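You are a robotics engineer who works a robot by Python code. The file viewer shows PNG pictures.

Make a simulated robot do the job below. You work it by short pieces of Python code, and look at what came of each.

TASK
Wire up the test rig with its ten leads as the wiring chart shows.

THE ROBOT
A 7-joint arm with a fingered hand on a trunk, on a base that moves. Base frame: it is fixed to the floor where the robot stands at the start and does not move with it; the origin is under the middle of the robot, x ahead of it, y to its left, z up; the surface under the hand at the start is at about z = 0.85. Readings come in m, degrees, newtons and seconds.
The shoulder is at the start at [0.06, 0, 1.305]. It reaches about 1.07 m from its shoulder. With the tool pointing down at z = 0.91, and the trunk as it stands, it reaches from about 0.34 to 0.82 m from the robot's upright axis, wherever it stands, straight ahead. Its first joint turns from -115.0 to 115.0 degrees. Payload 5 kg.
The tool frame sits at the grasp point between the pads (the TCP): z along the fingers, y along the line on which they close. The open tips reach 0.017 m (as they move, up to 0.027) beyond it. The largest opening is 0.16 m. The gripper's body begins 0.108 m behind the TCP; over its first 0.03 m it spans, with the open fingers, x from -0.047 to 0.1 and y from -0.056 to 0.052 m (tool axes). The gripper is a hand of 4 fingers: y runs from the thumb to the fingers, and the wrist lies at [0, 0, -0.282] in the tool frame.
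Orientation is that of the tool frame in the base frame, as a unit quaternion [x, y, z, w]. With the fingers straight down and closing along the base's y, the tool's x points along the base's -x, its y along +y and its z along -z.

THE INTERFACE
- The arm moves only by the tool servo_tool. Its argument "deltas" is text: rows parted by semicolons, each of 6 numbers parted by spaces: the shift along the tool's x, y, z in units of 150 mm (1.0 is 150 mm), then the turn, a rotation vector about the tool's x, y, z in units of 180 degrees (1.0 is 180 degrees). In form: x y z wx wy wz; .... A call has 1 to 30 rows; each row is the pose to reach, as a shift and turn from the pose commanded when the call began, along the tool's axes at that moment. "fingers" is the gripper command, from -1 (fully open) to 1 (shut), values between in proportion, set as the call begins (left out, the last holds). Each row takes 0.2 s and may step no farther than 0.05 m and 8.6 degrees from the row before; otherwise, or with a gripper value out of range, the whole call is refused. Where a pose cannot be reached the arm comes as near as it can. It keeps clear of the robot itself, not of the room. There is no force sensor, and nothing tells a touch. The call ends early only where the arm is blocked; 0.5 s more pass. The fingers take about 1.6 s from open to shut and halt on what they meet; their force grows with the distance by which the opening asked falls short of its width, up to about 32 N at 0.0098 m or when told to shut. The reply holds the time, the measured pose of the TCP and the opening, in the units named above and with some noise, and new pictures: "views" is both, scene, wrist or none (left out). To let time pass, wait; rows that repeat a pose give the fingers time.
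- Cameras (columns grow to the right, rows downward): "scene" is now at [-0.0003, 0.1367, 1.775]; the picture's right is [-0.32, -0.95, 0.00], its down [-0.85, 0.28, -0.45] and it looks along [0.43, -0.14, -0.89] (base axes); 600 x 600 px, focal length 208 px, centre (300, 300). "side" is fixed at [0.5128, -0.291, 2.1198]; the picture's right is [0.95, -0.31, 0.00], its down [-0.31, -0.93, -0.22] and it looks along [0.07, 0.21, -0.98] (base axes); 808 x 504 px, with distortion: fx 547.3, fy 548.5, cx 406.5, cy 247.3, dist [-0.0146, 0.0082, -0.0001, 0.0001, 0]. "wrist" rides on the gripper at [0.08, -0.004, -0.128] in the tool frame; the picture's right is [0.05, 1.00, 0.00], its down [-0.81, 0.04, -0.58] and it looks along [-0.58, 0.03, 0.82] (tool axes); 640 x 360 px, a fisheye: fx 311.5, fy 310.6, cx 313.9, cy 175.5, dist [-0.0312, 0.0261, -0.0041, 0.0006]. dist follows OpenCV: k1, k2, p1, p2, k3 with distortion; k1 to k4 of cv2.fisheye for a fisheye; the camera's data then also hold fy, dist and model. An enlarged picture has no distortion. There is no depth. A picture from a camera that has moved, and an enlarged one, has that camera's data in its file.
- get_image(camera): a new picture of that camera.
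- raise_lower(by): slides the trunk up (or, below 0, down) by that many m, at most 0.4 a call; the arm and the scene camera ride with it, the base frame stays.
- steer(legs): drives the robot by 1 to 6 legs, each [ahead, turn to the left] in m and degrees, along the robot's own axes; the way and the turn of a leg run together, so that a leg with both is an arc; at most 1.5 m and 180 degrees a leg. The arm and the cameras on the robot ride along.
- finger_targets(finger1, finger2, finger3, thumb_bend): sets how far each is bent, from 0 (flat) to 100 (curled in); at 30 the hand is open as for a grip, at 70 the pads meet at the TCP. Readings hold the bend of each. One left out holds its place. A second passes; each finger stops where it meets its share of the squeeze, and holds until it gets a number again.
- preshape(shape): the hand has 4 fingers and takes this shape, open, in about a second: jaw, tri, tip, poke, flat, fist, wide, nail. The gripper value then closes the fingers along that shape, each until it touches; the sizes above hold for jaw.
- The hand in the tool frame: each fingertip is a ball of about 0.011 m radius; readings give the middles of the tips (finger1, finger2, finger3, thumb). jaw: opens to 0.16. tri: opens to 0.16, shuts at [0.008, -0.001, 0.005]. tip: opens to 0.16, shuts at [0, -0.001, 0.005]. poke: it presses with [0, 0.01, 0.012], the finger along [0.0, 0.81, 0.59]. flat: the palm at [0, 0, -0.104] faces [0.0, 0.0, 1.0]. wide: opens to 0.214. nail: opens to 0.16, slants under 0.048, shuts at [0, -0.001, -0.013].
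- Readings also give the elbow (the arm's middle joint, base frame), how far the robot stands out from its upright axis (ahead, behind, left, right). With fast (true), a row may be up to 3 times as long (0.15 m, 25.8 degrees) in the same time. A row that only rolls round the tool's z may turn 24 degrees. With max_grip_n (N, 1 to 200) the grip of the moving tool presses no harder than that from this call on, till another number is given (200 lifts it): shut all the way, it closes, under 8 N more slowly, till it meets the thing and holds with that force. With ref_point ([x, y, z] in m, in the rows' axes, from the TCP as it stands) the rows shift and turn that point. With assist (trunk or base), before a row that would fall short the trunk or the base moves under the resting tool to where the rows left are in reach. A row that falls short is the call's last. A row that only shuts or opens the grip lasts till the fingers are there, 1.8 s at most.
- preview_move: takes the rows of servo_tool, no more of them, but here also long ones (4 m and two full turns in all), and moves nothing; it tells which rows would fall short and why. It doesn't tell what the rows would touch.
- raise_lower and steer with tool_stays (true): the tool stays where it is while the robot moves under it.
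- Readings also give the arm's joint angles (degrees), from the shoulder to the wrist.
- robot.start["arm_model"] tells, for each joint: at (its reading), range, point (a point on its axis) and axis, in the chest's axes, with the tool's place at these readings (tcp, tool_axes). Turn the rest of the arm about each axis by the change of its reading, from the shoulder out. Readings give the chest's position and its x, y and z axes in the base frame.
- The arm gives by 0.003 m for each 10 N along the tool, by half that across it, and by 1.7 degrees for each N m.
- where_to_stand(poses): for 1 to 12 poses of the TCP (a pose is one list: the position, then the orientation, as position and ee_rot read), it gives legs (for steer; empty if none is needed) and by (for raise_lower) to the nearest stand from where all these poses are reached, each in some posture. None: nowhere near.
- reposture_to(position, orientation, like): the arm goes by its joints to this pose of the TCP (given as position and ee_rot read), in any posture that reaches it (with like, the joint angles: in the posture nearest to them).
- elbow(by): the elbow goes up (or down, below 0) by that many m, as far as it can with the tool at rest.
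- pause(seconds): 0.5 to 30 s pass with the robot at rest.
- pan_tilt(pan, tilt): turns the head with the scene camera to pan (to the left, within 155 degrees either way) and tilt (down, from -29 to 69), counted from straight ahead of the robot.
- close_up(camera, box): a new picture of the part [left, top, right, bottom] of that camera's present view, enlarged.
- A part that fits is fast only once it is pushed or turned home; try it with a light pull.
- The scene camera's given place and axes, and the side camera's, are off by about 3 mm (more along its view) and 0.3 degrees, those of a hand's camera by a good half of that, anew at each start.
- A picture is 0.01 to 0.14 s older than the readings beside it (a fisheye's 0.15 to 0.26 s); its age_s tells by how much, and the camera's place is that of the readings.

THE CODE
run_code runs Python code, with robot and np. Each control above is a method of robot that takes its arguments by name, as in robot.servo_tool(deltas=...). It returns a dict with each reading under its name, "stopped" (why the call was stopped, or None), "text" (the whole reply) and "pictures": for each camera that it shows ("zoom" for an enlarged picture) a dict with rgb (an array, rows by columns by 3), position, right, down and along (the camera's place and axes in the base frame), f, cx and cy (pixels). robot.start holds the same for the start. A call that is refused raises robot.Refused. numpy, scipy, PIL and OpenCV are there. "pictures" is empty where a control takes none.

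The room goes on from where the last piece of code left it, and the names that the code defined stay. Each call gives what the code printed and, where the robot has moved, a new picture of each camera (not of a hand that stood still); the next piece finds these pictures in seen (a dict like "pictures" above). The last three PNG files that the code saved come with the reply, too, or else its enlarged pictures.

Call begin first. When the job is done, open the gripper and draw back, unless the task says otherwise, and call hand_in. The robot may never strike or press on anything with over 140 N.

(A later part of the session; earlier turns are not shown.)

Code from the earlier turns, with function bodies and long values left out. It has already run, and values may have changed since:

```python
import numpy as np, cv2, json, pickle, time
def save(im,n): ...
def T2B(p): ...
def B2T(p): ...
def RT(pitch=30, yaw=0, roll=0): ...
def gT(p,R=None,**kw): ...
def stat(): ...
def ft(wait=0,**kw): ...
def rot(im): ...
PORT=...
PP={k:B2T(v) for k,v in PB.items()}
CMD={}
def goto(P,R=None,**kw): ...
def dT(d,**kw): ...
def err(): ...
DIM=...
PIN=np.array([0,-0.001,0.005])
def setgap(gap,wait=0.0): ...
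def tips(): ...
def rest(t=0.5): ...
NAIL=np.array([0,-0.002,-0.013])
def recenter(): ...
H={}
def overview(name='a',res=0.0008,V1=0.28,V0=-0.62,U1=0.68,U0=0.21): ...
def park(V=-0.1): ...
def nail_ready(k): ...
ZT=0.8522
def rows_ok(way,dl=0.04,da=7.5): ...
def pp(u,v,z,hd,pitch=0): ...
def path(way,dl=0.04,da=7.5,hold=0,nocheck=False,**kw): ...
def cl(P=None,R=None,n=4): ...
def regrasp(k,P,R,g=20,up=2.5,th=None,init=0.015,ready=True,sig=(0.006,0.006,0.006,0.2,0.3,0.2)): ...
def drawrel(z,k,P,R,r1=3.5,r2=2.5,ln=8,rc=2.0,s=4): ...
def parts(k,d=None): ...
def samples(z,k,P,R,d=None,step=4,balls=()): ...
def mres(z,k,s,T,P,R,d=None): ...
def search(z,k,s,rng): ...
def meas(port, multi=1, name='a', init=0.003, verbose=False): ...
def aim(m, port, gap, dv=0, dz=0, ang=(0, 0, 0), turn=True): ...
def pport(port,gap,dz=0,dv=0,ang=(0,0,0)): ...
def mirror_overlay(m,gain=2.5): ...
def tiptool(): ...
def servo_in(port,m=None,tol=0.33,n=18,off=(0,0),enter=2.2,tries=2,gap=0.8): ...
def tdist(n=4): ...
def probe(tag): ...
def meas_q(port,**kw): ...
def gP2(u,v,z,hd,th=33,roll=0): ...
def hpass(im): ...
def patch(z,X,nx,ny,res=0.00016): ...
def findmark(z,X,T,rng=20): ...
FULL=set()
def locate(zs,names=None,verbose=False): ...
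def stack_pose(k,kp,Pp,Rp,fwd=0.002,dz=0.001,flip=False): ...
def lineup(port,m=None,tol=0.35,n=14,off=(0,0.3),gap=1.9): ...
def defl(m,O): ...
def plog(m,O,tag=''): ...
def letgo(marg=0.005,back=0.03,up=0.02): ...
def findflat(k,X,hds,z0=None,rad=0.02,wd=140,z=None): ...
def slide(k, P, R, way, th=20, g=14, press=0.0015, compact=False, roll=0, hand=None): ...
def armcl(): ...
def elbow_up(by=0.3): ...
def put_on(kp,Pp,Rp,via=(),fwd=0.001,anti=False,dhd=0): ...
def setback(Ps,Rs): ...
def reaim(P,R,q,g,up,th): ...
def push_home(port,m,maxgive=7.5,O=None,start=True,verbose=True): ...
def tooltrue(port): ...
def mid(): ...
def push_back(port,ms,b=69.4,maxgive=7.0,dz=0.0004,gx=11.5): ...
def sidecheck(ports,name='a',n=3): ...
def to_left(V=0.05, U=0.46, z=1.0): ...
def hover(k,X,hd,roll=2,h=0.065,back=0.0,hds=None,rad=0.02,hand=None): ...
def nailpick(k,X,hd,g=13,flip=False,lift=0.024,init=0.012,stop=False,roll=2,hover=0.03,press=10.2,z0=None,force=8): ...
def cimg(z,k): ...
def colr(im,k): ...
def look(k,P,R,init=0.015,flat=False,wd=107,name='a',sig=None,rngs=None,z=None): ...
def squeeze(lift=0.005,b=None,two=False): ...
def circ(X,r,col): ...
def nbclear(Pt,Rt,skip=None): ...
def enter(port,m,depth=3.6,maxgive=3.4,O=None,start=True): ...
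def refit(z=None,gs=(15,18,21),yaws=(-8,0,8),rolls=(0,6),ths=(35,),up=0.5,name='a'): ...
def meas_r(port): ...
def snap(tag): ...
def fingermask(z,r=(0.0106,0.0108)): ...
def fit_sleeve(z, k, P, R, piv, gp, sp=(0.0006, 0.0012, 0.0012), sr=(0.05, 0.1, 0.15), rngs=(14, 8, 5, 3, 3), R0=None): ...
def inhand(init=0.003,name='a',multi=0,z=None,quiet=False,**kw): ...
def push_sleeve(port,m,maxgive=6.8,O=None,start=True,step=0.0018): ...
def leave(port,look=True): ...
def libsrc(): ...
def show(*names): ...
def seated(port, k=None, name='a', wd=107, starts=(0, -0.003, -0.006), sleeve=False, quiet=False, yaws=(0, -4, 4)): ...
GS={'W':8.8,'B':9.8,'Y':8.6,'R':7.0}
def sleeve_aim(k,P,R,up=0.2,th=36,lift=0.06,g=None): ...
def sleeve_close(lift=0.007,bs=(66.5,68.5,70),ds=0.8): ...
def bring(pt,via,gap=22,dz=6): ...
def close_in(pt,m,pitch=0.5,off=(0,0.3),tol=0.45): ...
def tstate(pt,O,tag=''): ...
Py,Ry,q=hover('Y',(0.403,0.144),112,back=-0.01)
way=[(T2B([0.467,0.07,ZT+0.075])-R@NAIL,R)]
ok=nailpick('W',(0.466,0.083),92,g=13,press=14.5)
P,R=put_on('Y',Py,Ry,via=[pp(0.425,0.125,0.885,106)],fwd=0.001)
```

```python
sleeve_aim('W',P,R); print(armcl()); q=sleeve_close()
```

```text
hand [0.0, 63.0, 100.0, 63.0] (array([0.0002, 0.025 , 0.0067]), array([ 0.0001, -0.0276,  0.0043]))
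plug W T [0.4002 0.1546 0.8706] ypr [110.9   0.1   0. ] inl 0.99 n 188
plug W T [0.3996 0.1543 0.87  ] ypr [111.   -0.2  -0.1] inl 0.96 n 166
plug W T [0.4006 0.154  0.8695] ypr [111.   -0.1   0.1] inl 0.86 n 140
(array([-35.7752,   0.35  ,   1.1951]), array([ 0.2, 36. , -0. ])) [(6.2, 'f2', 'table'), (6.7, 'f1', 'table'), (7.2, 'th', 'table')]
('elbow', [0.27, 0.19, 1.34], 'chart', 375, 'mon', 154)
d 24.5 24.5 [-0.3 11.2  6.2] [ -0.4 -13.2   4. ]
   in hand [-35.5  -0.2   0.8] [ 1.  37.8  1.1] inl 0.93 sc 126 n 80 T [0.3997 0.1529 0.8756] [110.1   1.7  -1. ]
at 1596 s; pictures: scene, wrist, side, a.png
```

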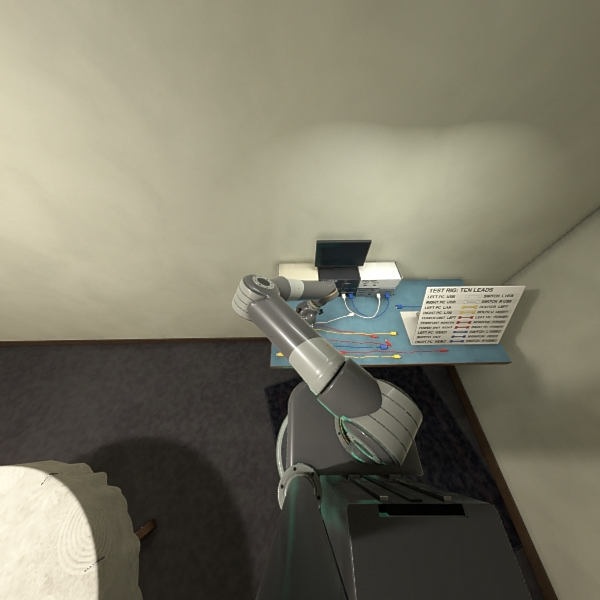

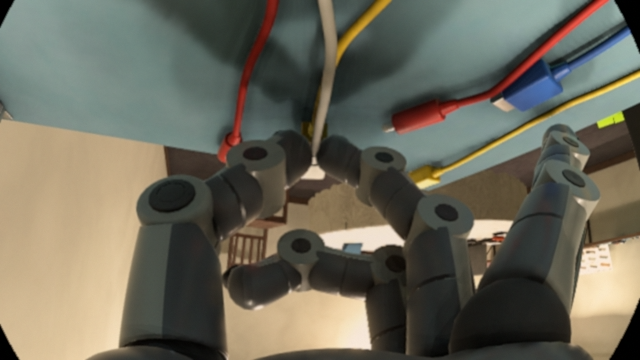

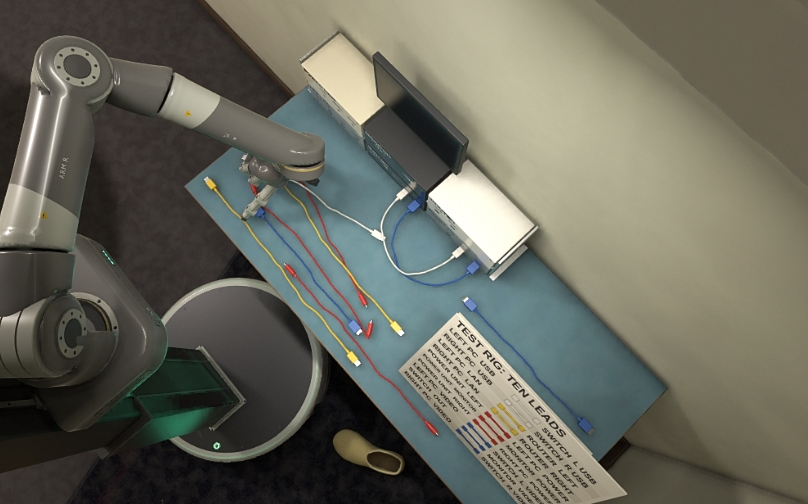

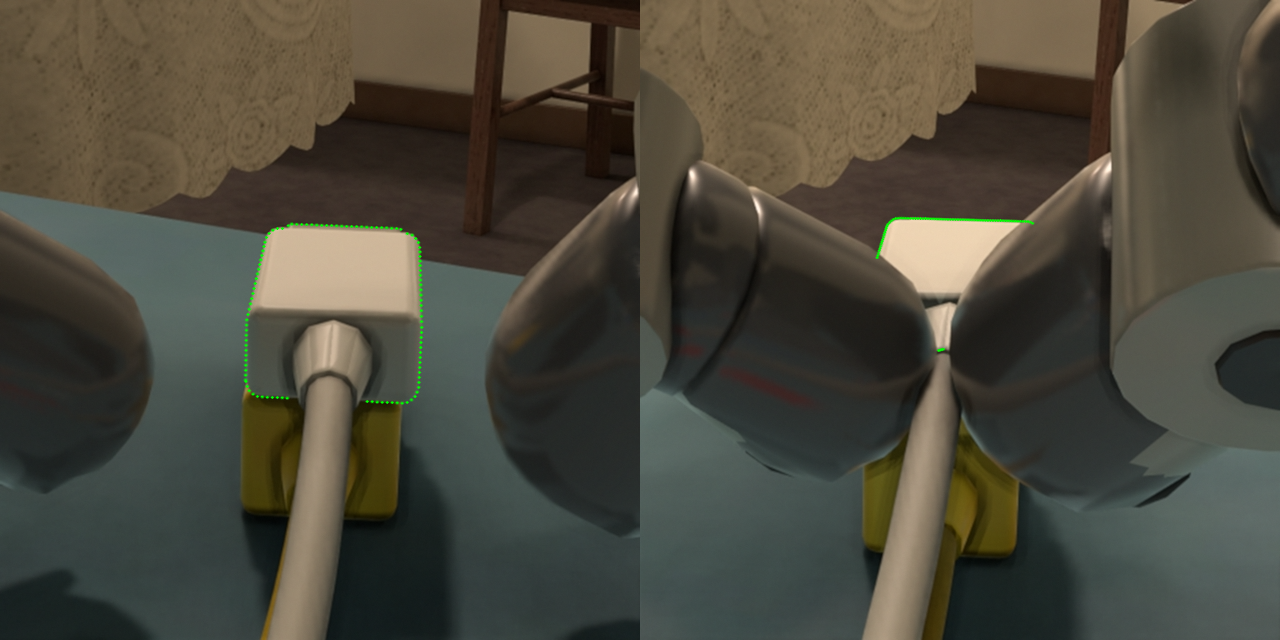

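```python
pt='SW_LUSB'
way=[pp(0.392,0.18,0.90,108),pp(0.385,0.245,0.905,100),pp(0.45,0.20,0.91,55)]
print(rows_ok(way,dl=0.025,da=6)); path(way,dl=0.025,da=6); rest(); inhand(multi=1,name=None); print(armcl())
m=bring(pt,[pp(0.53,0.04,0.91,12),pp(0.56,-0.07,0.90,2)])
```

```text
True
   in hand [-35.6  -0.    0.8] [ 1.1 39.   0.3] inl 0.93 sc 84 n 74 T [0.4513 0.1982 0.9116] [55.2  1.   0.8]
('elbow', [0.2, 0.23, 1.44], 'chart', 453, 'mon', 294)
('elbow', [0.29, 0.15, 1.4], 'chart', 326, 'mon', 244)
SW_LUSB tip [-19.    0.    5.8] sh [-27.7   0.1   6. ] ypr [-0.8  1.5 -0.3] | hand [-35.6   0.    0.8] [ 2.2 40.4  0.6] inl 0.95 n 29 e 3.3
at 1604 s; pictures: scene, wrist, side, a.png
```

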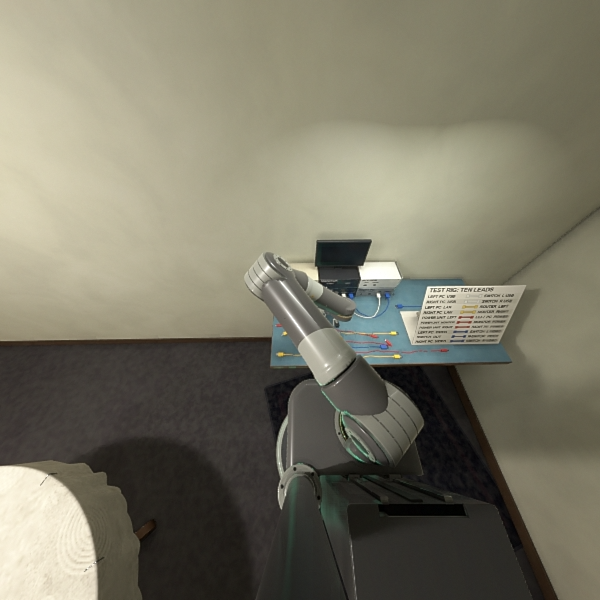

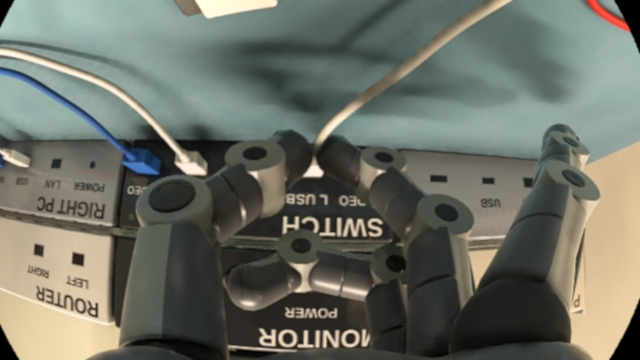

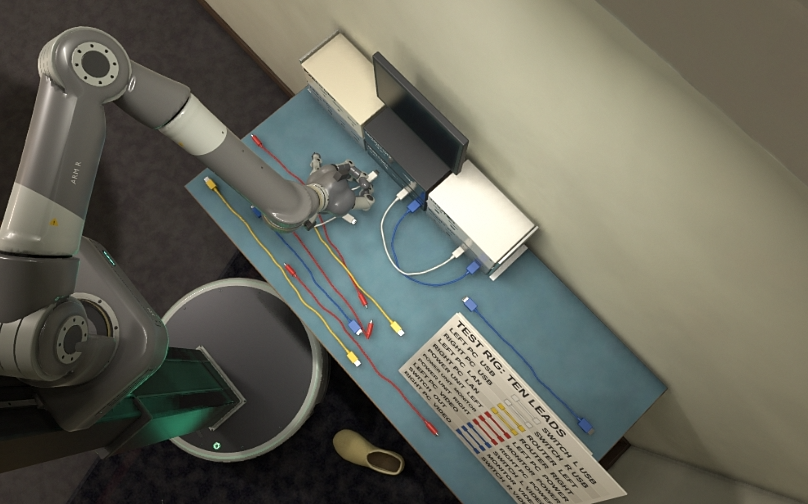

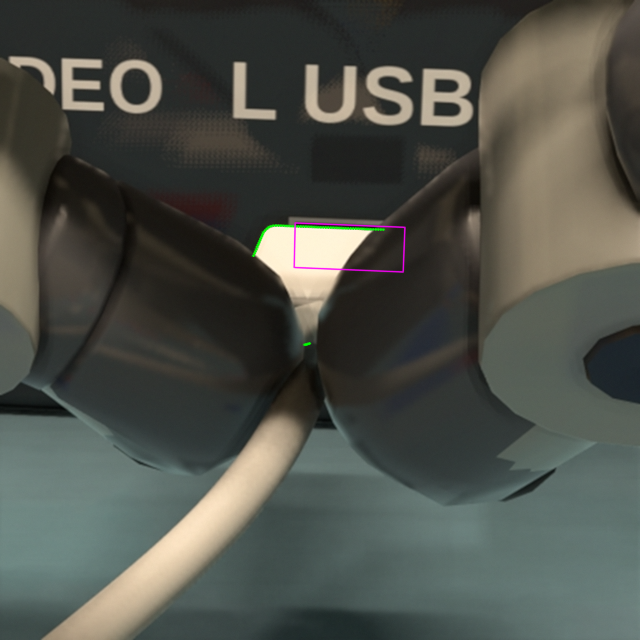

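```python
open('lib58.py','w').write('''
def tstate(pt,O,tag='',quiet=False):
    X=PP[pt]; Pt,Rt,z=tooltrue(pt); a,c=tips(); p=(B2T(Pt+Rt@PIN)-X)*1000; md=(B2T(Pt+Rt@((a+c)/2))-X)*1000; gv=(B2T(Pt-CMD['P'])-O)*1000
    if not quiet: print(tag,'pinch',p.round(1),'mid',md.round(1),'give',gv.round(1),'tips',(a*1000)[1:].round(1),(c*1000)[1:].round(1))
    return p,md,gv,z
def push2(pt,m,maxgive=6.6,step=0.0017,first=True,lim=3.2):
    k=H['k']; L=DIM[k]['L']; l=DIM[k]['l']; ims=[m['im']] if m else []; why='steps'
    if first:
        H['O']=m['O']+B2T(CMD['R']@tiptool()-m['Rt']@tiptool()); p,md,gv,z=tstate(pt,H['O'],'start'); H['x0']=p[0]-m['tip'][0]
    O=H['O']; x0=H['x0']
    for i in range(22):
        dT([((1.8-m['tip'][0])/1000 if (i==0 and first) else step),0,0],dl=0.01,hold=1,nocheck=True); rest(); p,md,gv,z=tstate(pt,O,'  depth %.1f'%(0 if i==0 else p[0]-x0),quiet=True); a,c=tips()
        print('  depth %.1f'%(p[0]-x0),'pinch',p.round(1),'mid',md[1:].round(1),'give',gv.round(1),'tips',(a*1000)[1:].round(1),(c*1000)[1:].round(1))
        if i==2: ims.append(rot(z['rgb']))
        if gv[0]<-maxgive: why='full force'; break
        if abs(md[1])>lim or abs(md[2])>lim+1.5: why='drifted'; break
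        if np.linalg.norm(a-c)>0.0325: why='fingers spread'; break
        if p[0]-x0<2.6 and gv[0]<-4.2: why='blocked at the rim'; break
    ims.append(rot(z['rgb'])); print(why)
    dT(gv/1000*[0.9,0.5,0.5],hold=1,dl=0.003,nocheck=True); rest(); p,md,gv,z=tstate(pt,O,'relaxed'); print('depth %.1f of %.1f'%(p[0]-x0,l))
    save(np.hstack([x[100:500,120:520] for x in ims]),'a'); sidecheck([pt],'b'); return why,p[0]-x0
def leave(port,look=True,name='a'):
    FULL.add(port); a,c=tips(); md=(a[1]+c[1])/2+0.001; setgap(0.013+2*abs(md),0.5); H['sleeve']=0; dT([-0.003,0,0.017],dl=0.006); setgap(0.024,0.5); rest()
    ms=seated(port,name=name,starts=(0,-0.003)) if look else None
    sidecheck([port],'b'); return ms
def away(): dT([-0.025,0,0.05],dl=0.02)
''')
exec(open('lib58.py').read())
m=close_in(pt,m); print(m['tip'].round(1),m['rel'].round(1),cl(n=3))
if abs(m['tip'][1])<0.8 and abs(m['tip'][2]-0.3)<0.8 and m['q']['inl']>0.75: why,dep=push2(pt,m)
```

```text
SW_LUSB tip [-7.9 -0.   0.2] sh [-16.6   0.    0.2] ypr [-0.2  0.1 -0.7] | hand [-35.6   0.    0.7] [ 2.1 40.4  1. ] inl 0.93 n 29 e 4.2
lineup 3 [[-4.9, -0.1, 0.7], [-2.1, -0.1, -0.9], [-2.0, 0.0, 0.4]] [ 0.1 -0.2  0.5]
[(np.float64(43.2), 'th', 'SW_RUSB'), (np.float64(69.1), 'th', 'SW_RVIDEO'), (np.float64(71.5), 'f3', 'SW_RUSB')]
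[-2.   0.   0.7] [-35.6  -0.    0.7   2.2  39.5   0.7] [(13.1, 'f1', 'table'), (13.3, 'f2', 'table'), (13.5, 'th', 'table')]
start pinch [-46.2  -0.1   1.3] mid [-45.9  -0.1   1.5] give [-0.  -0.1 -0. ] tips [11.2  6.2] [-13.2   4. ]
  depth 0.5 pinch [-43.7  -0.8   1.1] mid [-0.8  1.2] give [-1.3 -0.7 -0.3] tips [11.2  6.2] [-13.2   4. ]
  depth 1.3 pinch [-42.9  -0.8   2. ] mid [-1.3  2. ] give [-2.2 -0.8  0.7] tips [11.2  6.2] [-14.2   4. ]
  depth 2.2 pinch [-42.1  -1.    2. ] mid [-2.1  2. ] give [-3.  -0.9  0.6] tips [9.9 6.1] [-14.2   4. ]
  depth 4.0 pinch [-40.2  -1.    2.2] mid [-0.1  2.5] give [-2.9 -1.   0.8] tips [10.9  6.4] [-11.    3.2]
  depth 4.4 pinch [-39.8  -0.    2. ] mid [-2.2  3.1] give [-4.2  0.   0.7] tips [8.7 4.8] [-14.9   2.6]
  depth 5.2 pinch [-39.1   1.4   1.3] mid [6.7 3.7] give [-5.1  1.4 -0. ] tips [12.9  7. ] [-4.  -2.9]
drifted
relaxed pinch [-38.3  -0.    1.6] mid [-41.2   5.4   5.6] give [ 0.3 -0.7  0.2] tips [13.5  6.8] [-4.2 -6.2]
depth 5.9 of 8.7
at 1618 s; pictures: scene, wrist, side, a.png, b.png
```

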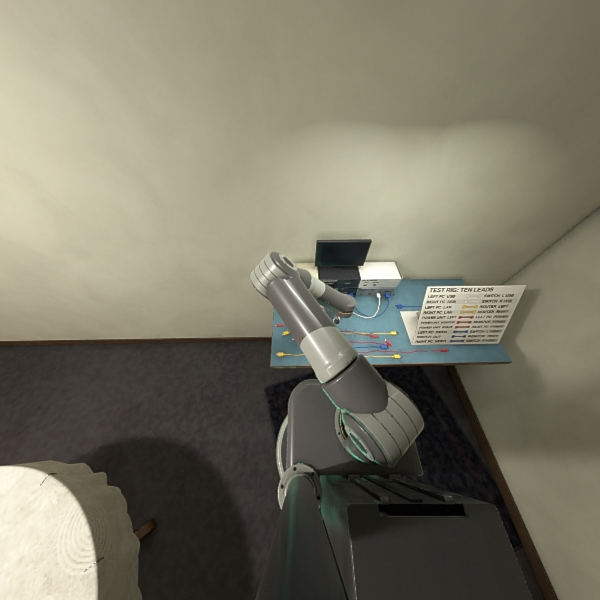

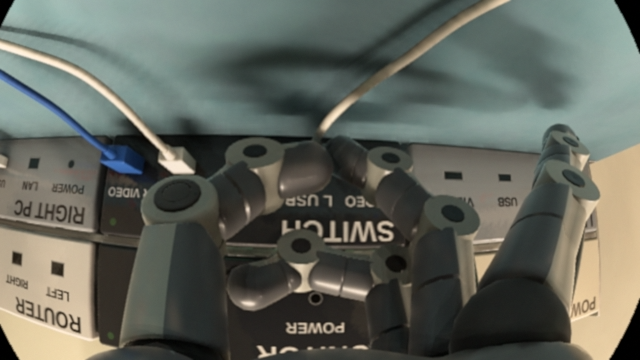

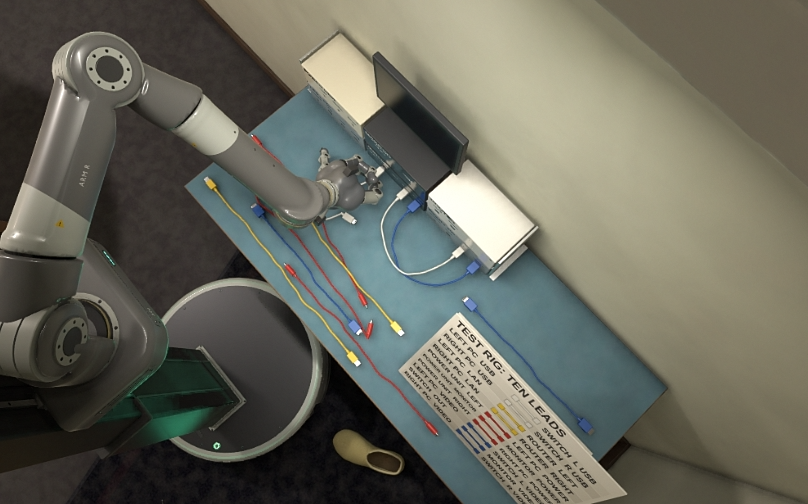

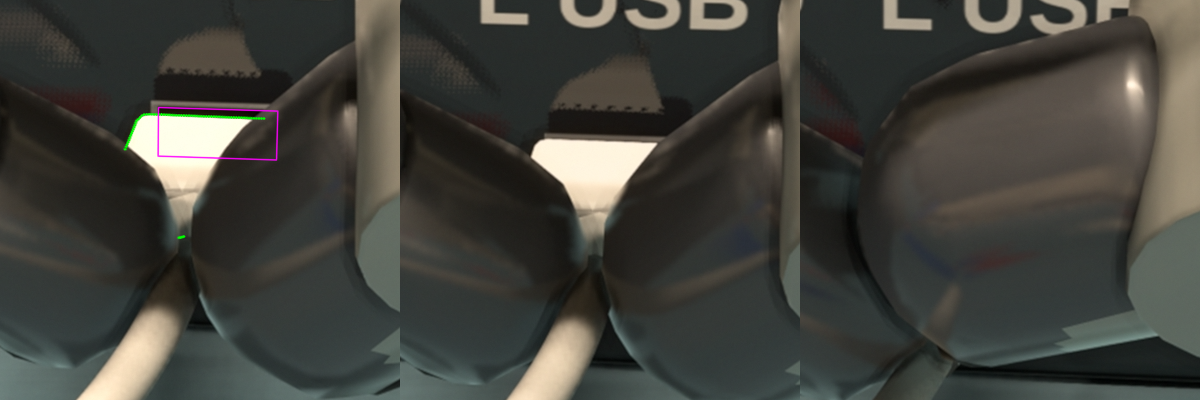

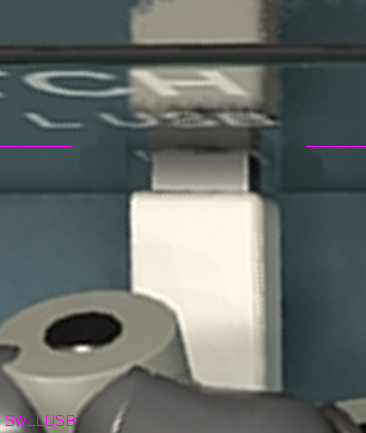

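```python
ft(0.5,finger2=66.5,thumb_bend=64); rest(); print(tips()); H['sleeve']=0
ms=seated(pt,starts=(-0.005,-0.003,-0.007)); sidecheck([pt],'b')
```

```text
(array([0.    , 0.019 , 0.0059]), array([ 0.    , -0.0247,  0.0038]))
SW_LUSB shoulder [-6.1 -0.  -0.1] [-1.5 -4.8  0. ] hand [-32.1  -0.7   4.3   3.7  34.9   1.4] inl 0.99
at 1620 s; pictures: scene, wrist, side, a.png, b.png
```

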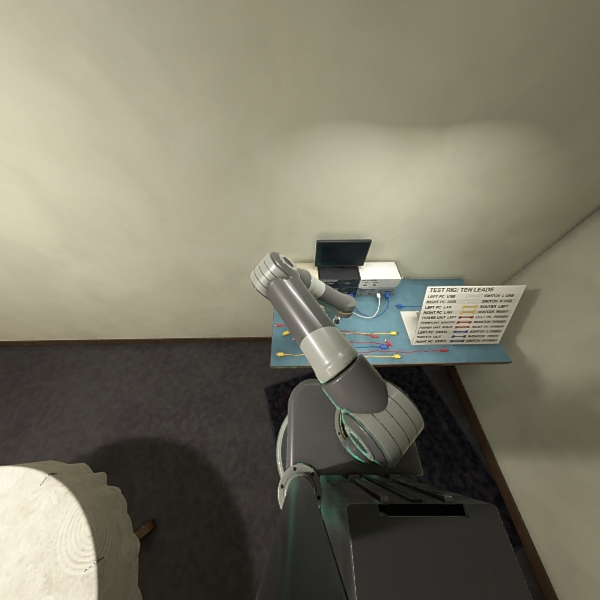

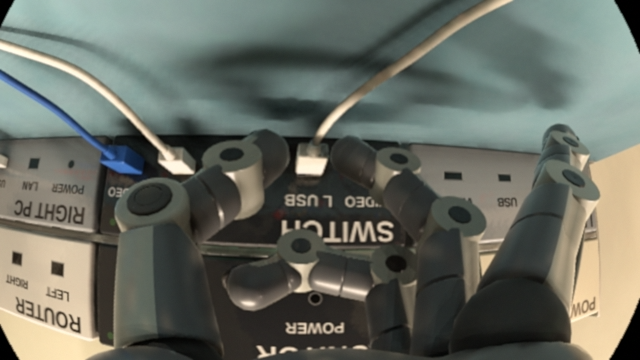

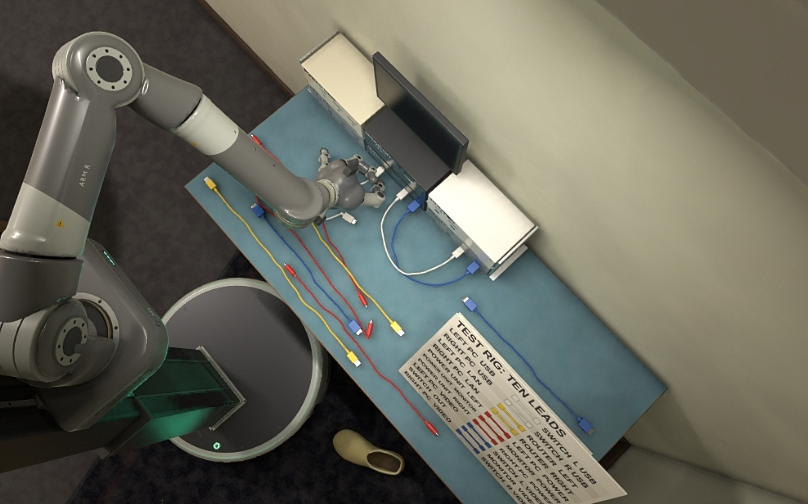

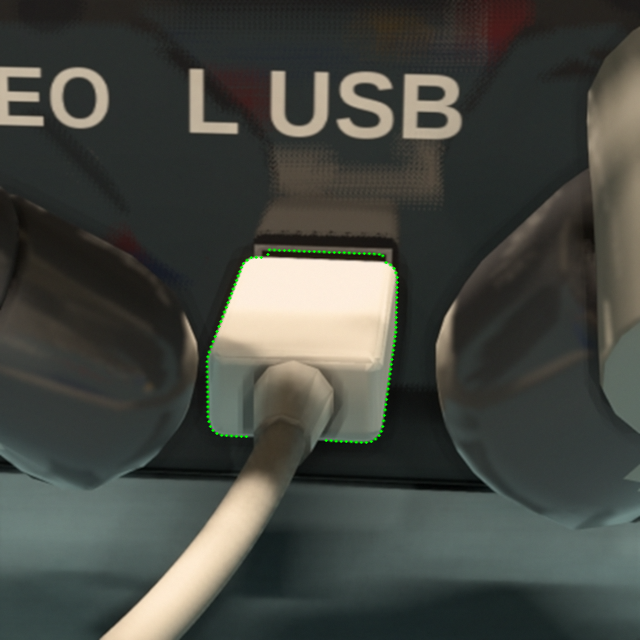

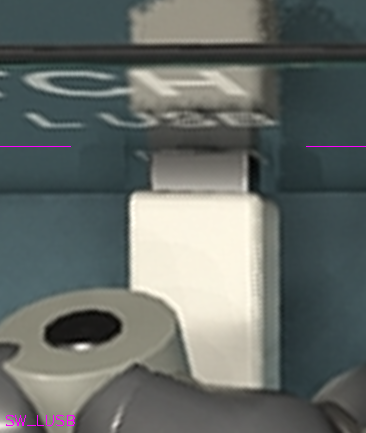

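```python
setgap(0.02,0.5)
def behind(pt,ms,th=20,g=None,up=-0.3,yaw=0):
    k=PORT[pt][2]; g=g or DIM[k]['L']+GS[k]+0.3
    G=ms['P']+ms['R']@np.array([-g,0,up])/1000; Rw=RT(th,yaw); Rn=Rw@ms['Rt'].T@CMD['R']
    Gc=CMD['P']+CMD['R']@PIN+G-(ms['Pt']+ms['Rt']@PIN); return Gc-Rn@PIN,Rn
Pn,Rn=behind(pt,ms,g=37,up=3); print(cl(Pn,Rn,5))
goto(CMD['P']+T2B([-0.004,0,0]),hold=1); goto(Pn,Rn,dl=0.005,da=3); rest(); 
ms=seated(pt,starts=(-0.005,-0.003,-0.007)); print(armcl())
```

```text
[(11.6, 'f2', 'table'), (11.9, 'th', 'table'), (19.8, 'f3', 'rig'), (21.0, 'f1', 'table'), (32.6, 'tag', 'rig')]
SW_LUSB shoulder [-5.5  0.1  0.1] [-1.6 -4.9  0.1] hand [-38.2  -0.1   2.6   1.8  15.   -0.1] inl 0.82
('elbow', [0.31, 0.1, 1.44], 'chart', 326, 'mon', 141)
at 1624 s; pictures: scene, wrist, side, a.png
```

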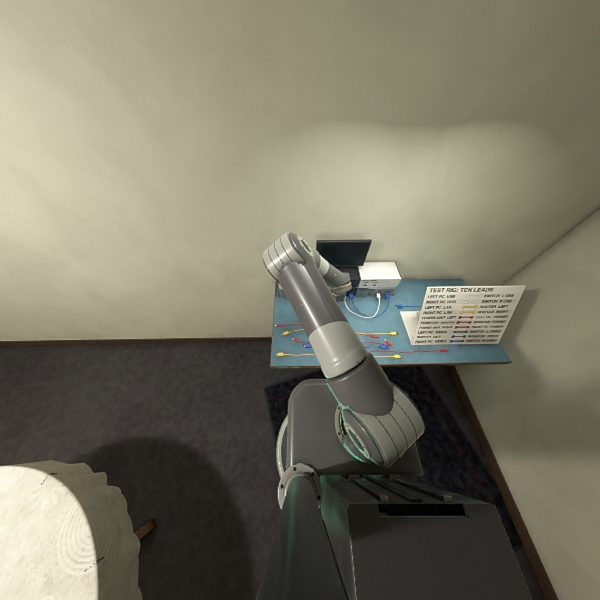

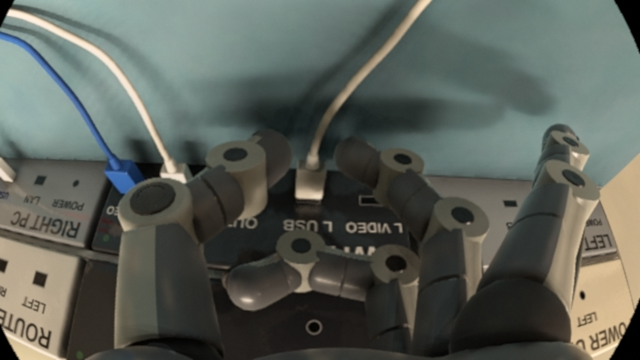

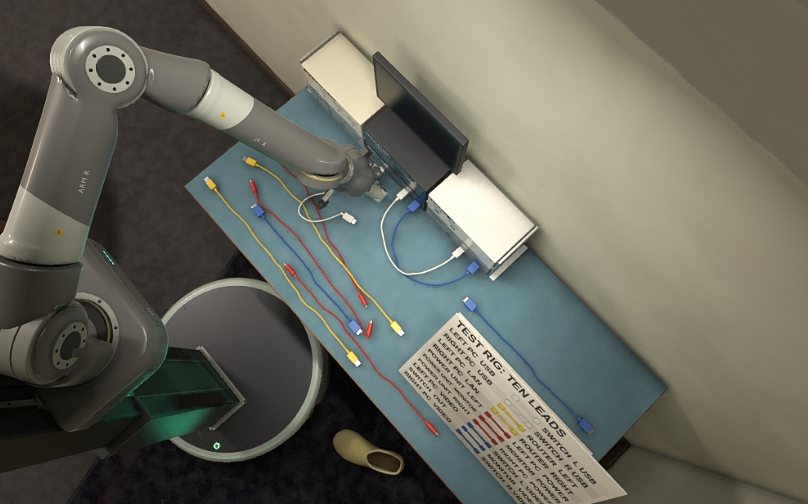

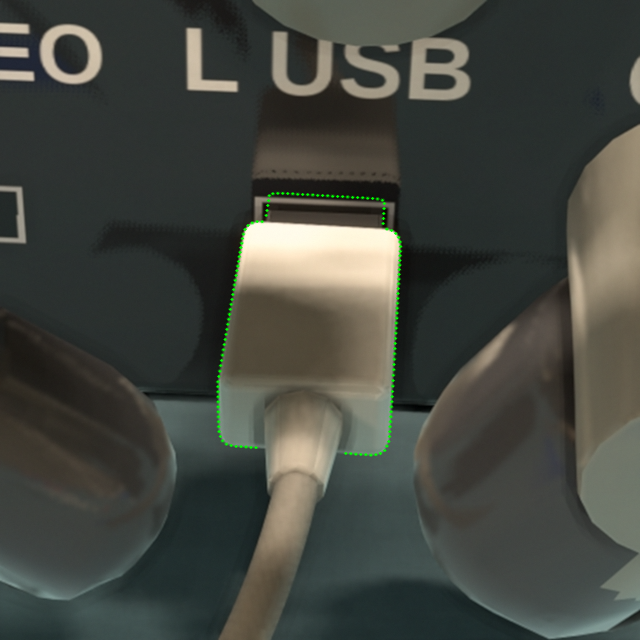

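```python
def regrip(pt,ms,th=20,up=-0.4,g=None):
    for i in range(3):
        k=PORT[pt][2]; g=g or DIM[k]['L']+GS[k]+0.4
        if np.abs(ms['rel'][:3]-[-g,0,up]).max()<0.8: break
        goto(*behind(pt,ms,th=th,g=g,up=up),dl=0.004,hold=1); rest(); ms=seated(pt,starts=(ms['sh'][0]/1000,),yaws=(ms['ypr'][0],))
    for b in (66.5,68.5,70): ft(0.5,finger2=b,thumb_bend=b)
    Pt,Rt,z=tooltrue(pt); H['O']=B2T(Pt-CMD['P']); H['k']=k
    p,md,gv,z=tstate(pt,H['O'],'gripped'); H['x0']=p[0]-(ms['sh'][0]+DIM[k]['l'])
    d=np.array([0,-md[1],0.2-md[2]])
    if np.abs(d).max()>0.9: dT(d/1000,hold=1,dl=0.002,nocheck=True); rest(); p,md,gv,z=tstate(pt,H['O'],'levelled')
    return ms,z
ms,z=regrip(pt,ms); save(rot(z['rgb']),'a')
```

```text
SW_LUSB shoulder [-5.4  0.  -0. ] [-1.7 -4.8 -0.1] hand [-34.8  -0.3  -0.3   1.4  15.5   0.3] inl 0.81
gripped pinch [-40.7   0.7  -3.1] mid [-40.2   1.1  -3.7] give [-0. -0.  0.] tips [11.7  6.6] [-12.8   5. ]
levelled pinch [-41.1   0.6  -0.1] mid [-40.6   1.1  -0.8] give [-0.4  1.1 -1. ] tips [11.7  6.6] [-12.8   5. ]
at 1632 s; pictures: scene, wrist, side, a.png
```

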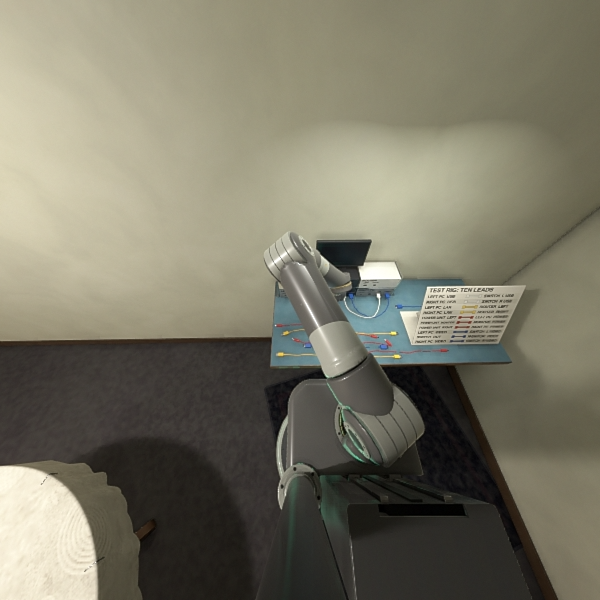

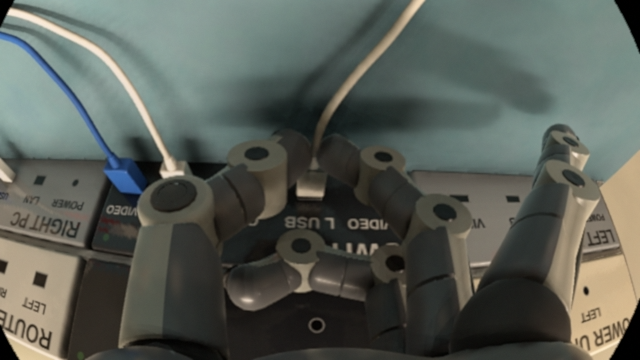

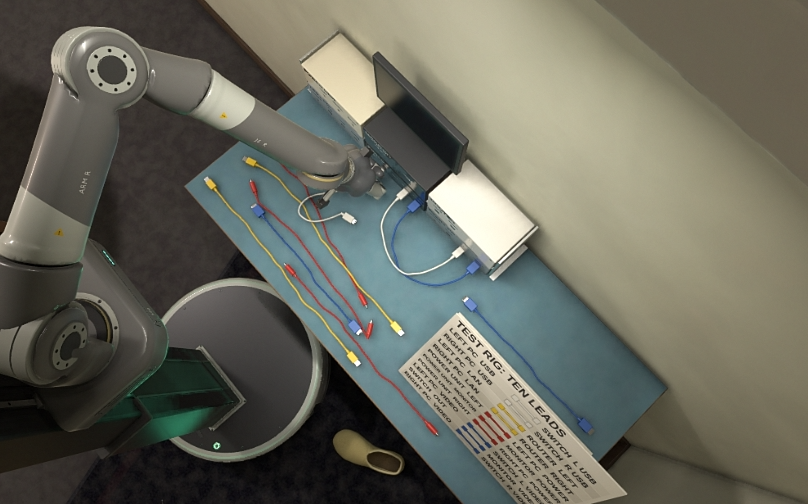

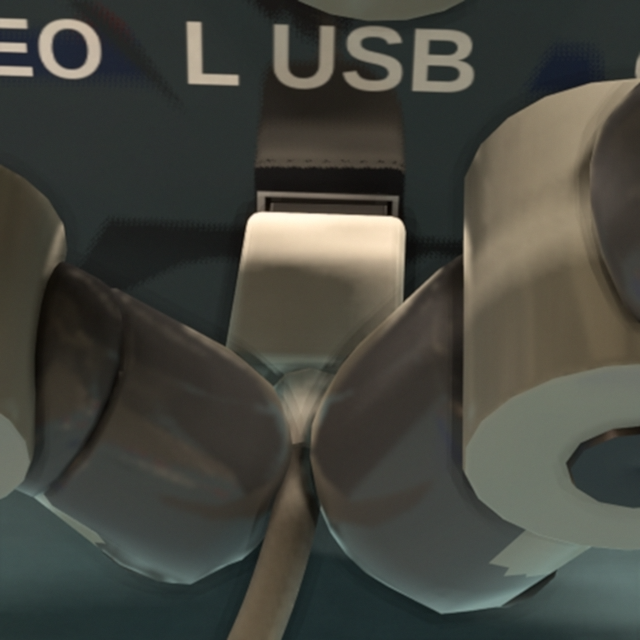

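```python
dT([0,-0.0008,0],nocheck=True); why,dep=push2(pt,None,first=False)
```

```text
depth 3.2 pinch [-40.8  -1.    0.3] mid [-0.5 -0.3] give [-1.8  0.3 -0.5] tips [11.7  6.6] [-12.8   5. ]
  depth 3.5 pinch [-40.5  -1.1   0.4] mid [-0.7 -0.3] give [-3.2  0.1 -0.4] tips [11.7  6.6] [-12.8   5. ]
  depth 3.8 pinch [-40.2  -1.4  -0.1] mid [-1.  -0.8] give [-4.6 -0.2 -0.9] tips [11.7  6.6] [-12.8   5. ]
  depth 5.5 pinch [-38.5  -1.3  -0. ] mid [-1.5 -0. ] give [-4.6 -0.1 -0.9] tips [11.5  5.5] [-13.9   4.4]
  depth 7.8 pinch [-36.2  -1.6   0.4] mid [-1.4  0.7] give [-4.  -0.4 -0.5] tips [11.7  6.6] [-13.3   2.6]
  depth 8.8 pinch [-35.2  -1.4  -0. ] mid [-1.2  0.3] give [-4.7 -0.1 -0.9] tips [11.7  6.6] [-13.3   2.6]
  depth 9.3 pinch [-34.7  -1.7  -0.5] mid [-1.5 -0.2] give [-5.9 -0.4 -1.4] tips [11.7  6.6] [-13.3   2.6]
  depth 9.6 pinch [-34.4  -1.4  -0.1] mid [-1.2  0.5] give [-7.3 -0.1 -1. ] tips [11.7  5.8] [-13.3   2.6]
full force
relaxed pinch [-35.4  -1.    0.2] mid [-34.7  -0.8  -0.1] give [-1.7  0.3 -0.2] tips [10.8  6.6] [-12.3   4.5]
depth 8.6 of 8.7
at 1643 s; pictures: scene, wrist, side, a.png, b.png
```

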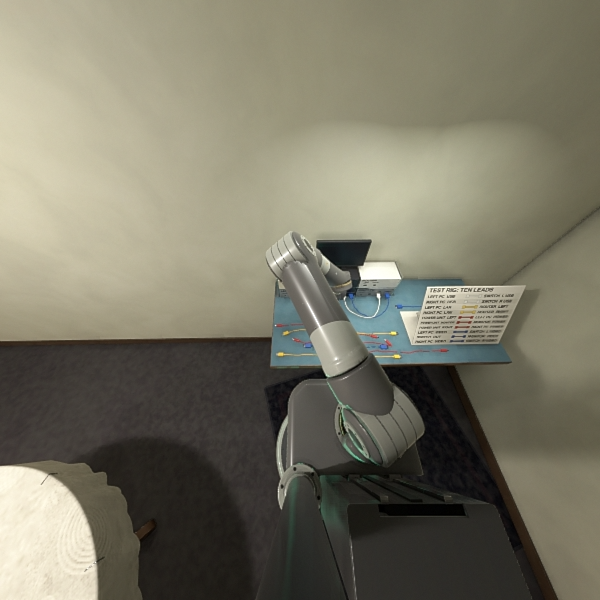

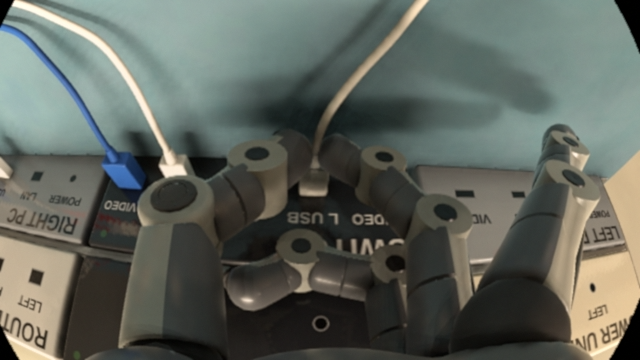

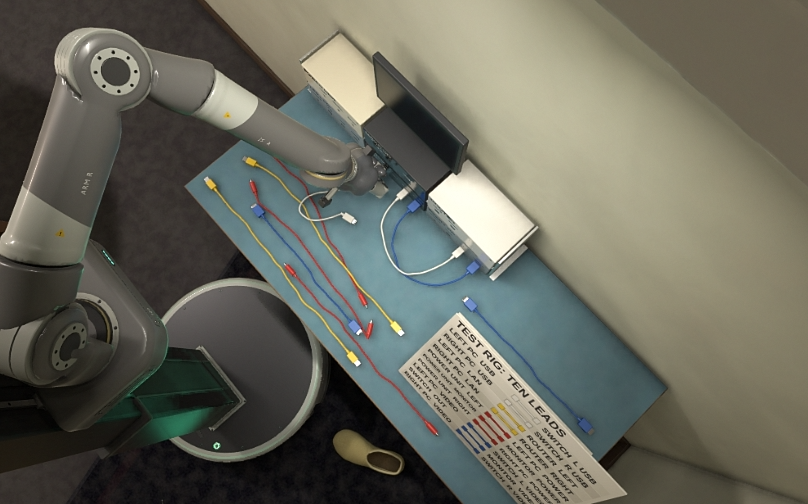

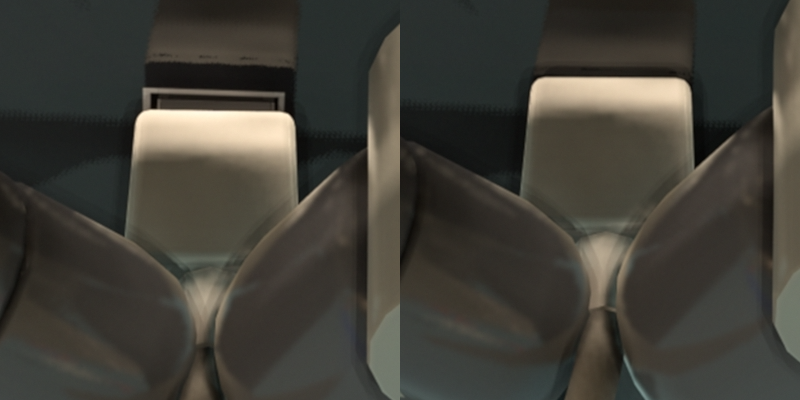

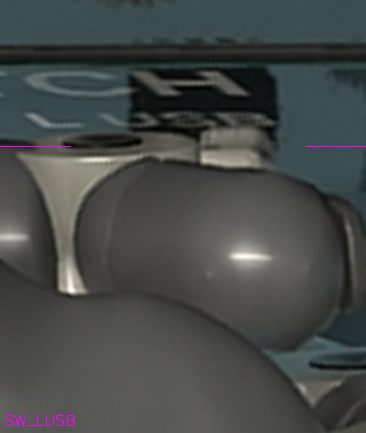

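```python
ms=leave(pt); away(); park(); rest(); overview('b'); sidecheck(['SW_LUSB','SW_RUSB','SW_RVIDEO','RPC_USB'],'c'); stat()
```

```text
SW_LUSB shoulder [-0.9  0.1  0.8] [-0.1 -0.6 -1.2] hand [-35.8  -1.2  16.5  -0.1  19.6   1.4] inl 0.77
T pos [0.4507 0.4204 1.1477] z [ 0.3417 -0.0041 -0.9398] y [ 0.0079  1.     -0.0015] w 0.14 bend [0.0, 64.0, 100.0, 64.0] q [-93.3, 59.1, -65.4, 86.1, -116.2, -61.7, 130.2] t 1653.4
at 1653 s; pictures: scene, wrist, side, a.png, b.png, c.png
```

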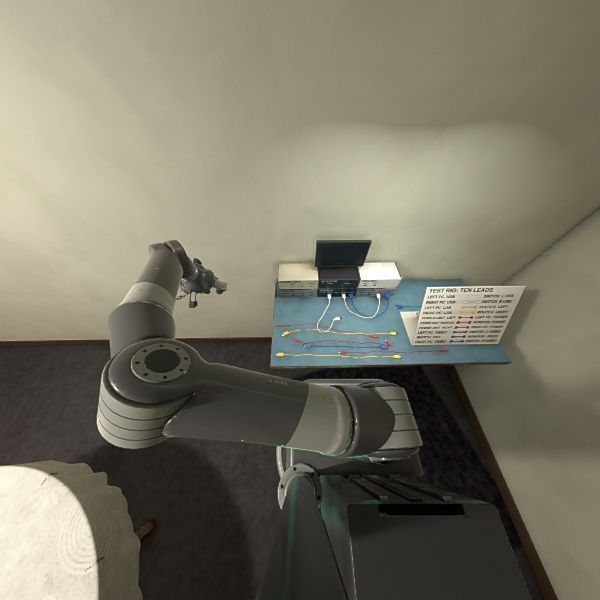

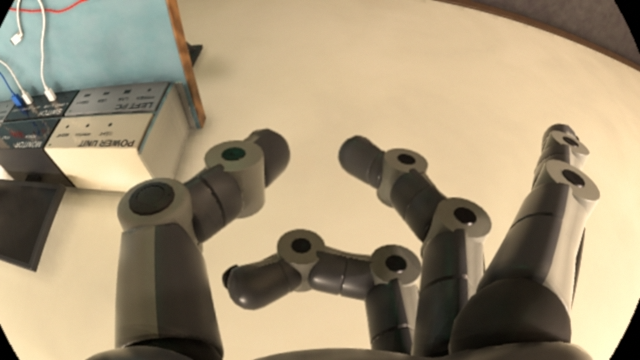

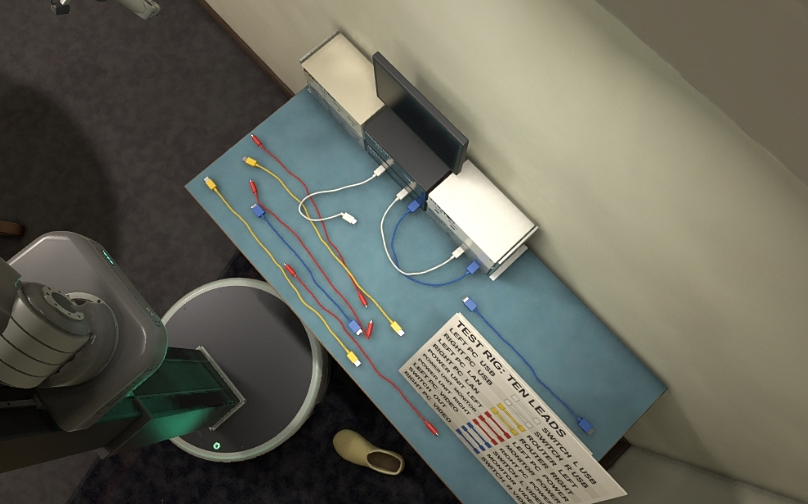

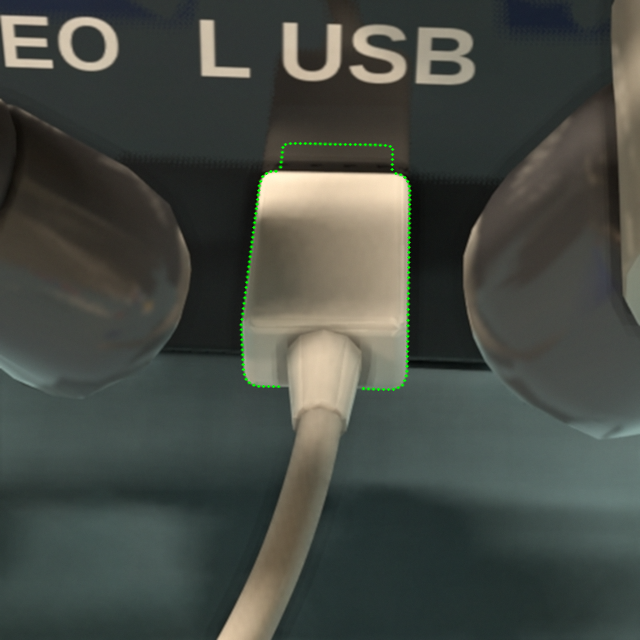

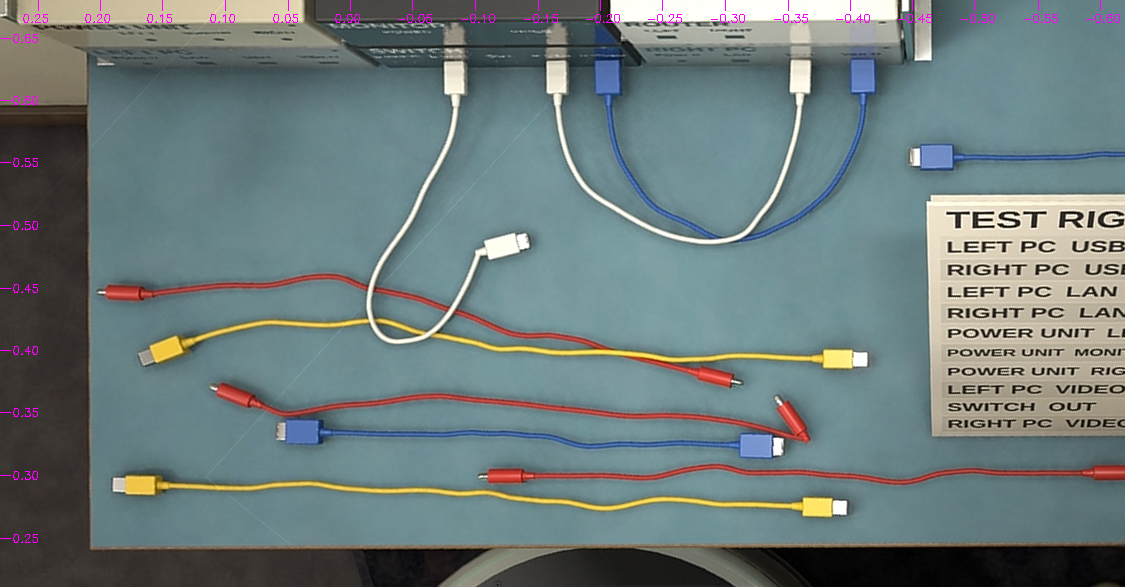

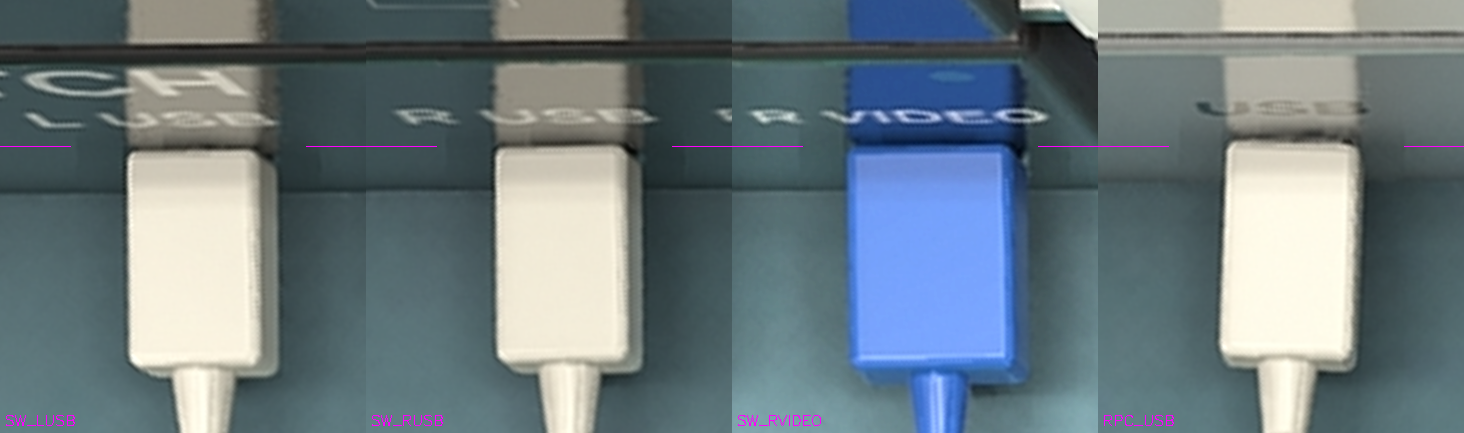

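```python
print([ (j['range']) for j in robot.start['arm_model']['joints']] if 'joints' in robot.start['arm_model'] else robot.start['arm_model'].keys())
gT([0.46,0.15,1.08],RT(20,0)); elbow_up(0.2); nail_ready('W'); to_left(0.05,0.44,1.0); stat()
way=[(T2B([0.44,0.10,0.98]),RT(0,60)),(T2B([0.42,0.13,0.96]),RT(0,0)),(T2B([0.41,0.14,0.95]),RT(0,-68,2))]
print(rows_ok(way)); path(way); stat()
Py,Ry,q=hover('Y',(0.403,0.144),111,back=-0.0,hand=-69); print(armcl())
```

```text
dict_keys(['at', 'range', 'point', 'axis', 'slides', 'tcp', 'tool_axes'])
('elbow', [0.12, 0.1, 1.64], 'chart', 613, 'mon', 331) [-58.7, 29.7, -30.9, 123.5, -158.4, -16.1, 110.5]
T pos [0.4415 0.0501 1.0007] z [-0.0046  0.5033 -0.8641] y [-1.     -0.0044  0.0028] w 0.026 bend [2.0, 69.0, 1.0, 54.0] q [-58.5, 90.8, -78.7, 118.9, -18.1, -136.7, -9.5] t 1670.6
True
T pos [0.4107 0.1399 0.9504] z [ 0.0341  0.0078 -0.9994] y [0.9277 0.3718 0.0346] w 0.026 bend [2.0, 69.0, 1.0, 54.0] q [-85.0, 85.2, -73.7, 116.7, -60.5, -85.6, 150.3] t 1675.9
found Y [0.4007 0.1523 0.8592] [110.2  -0.4   0. ] inl 0.86
('elbow', [0.06, 0.31, 1.31], 'chart', 564, 'mon', 267)
at 1677 s; pictures: scene, wrist, side, a.png
```

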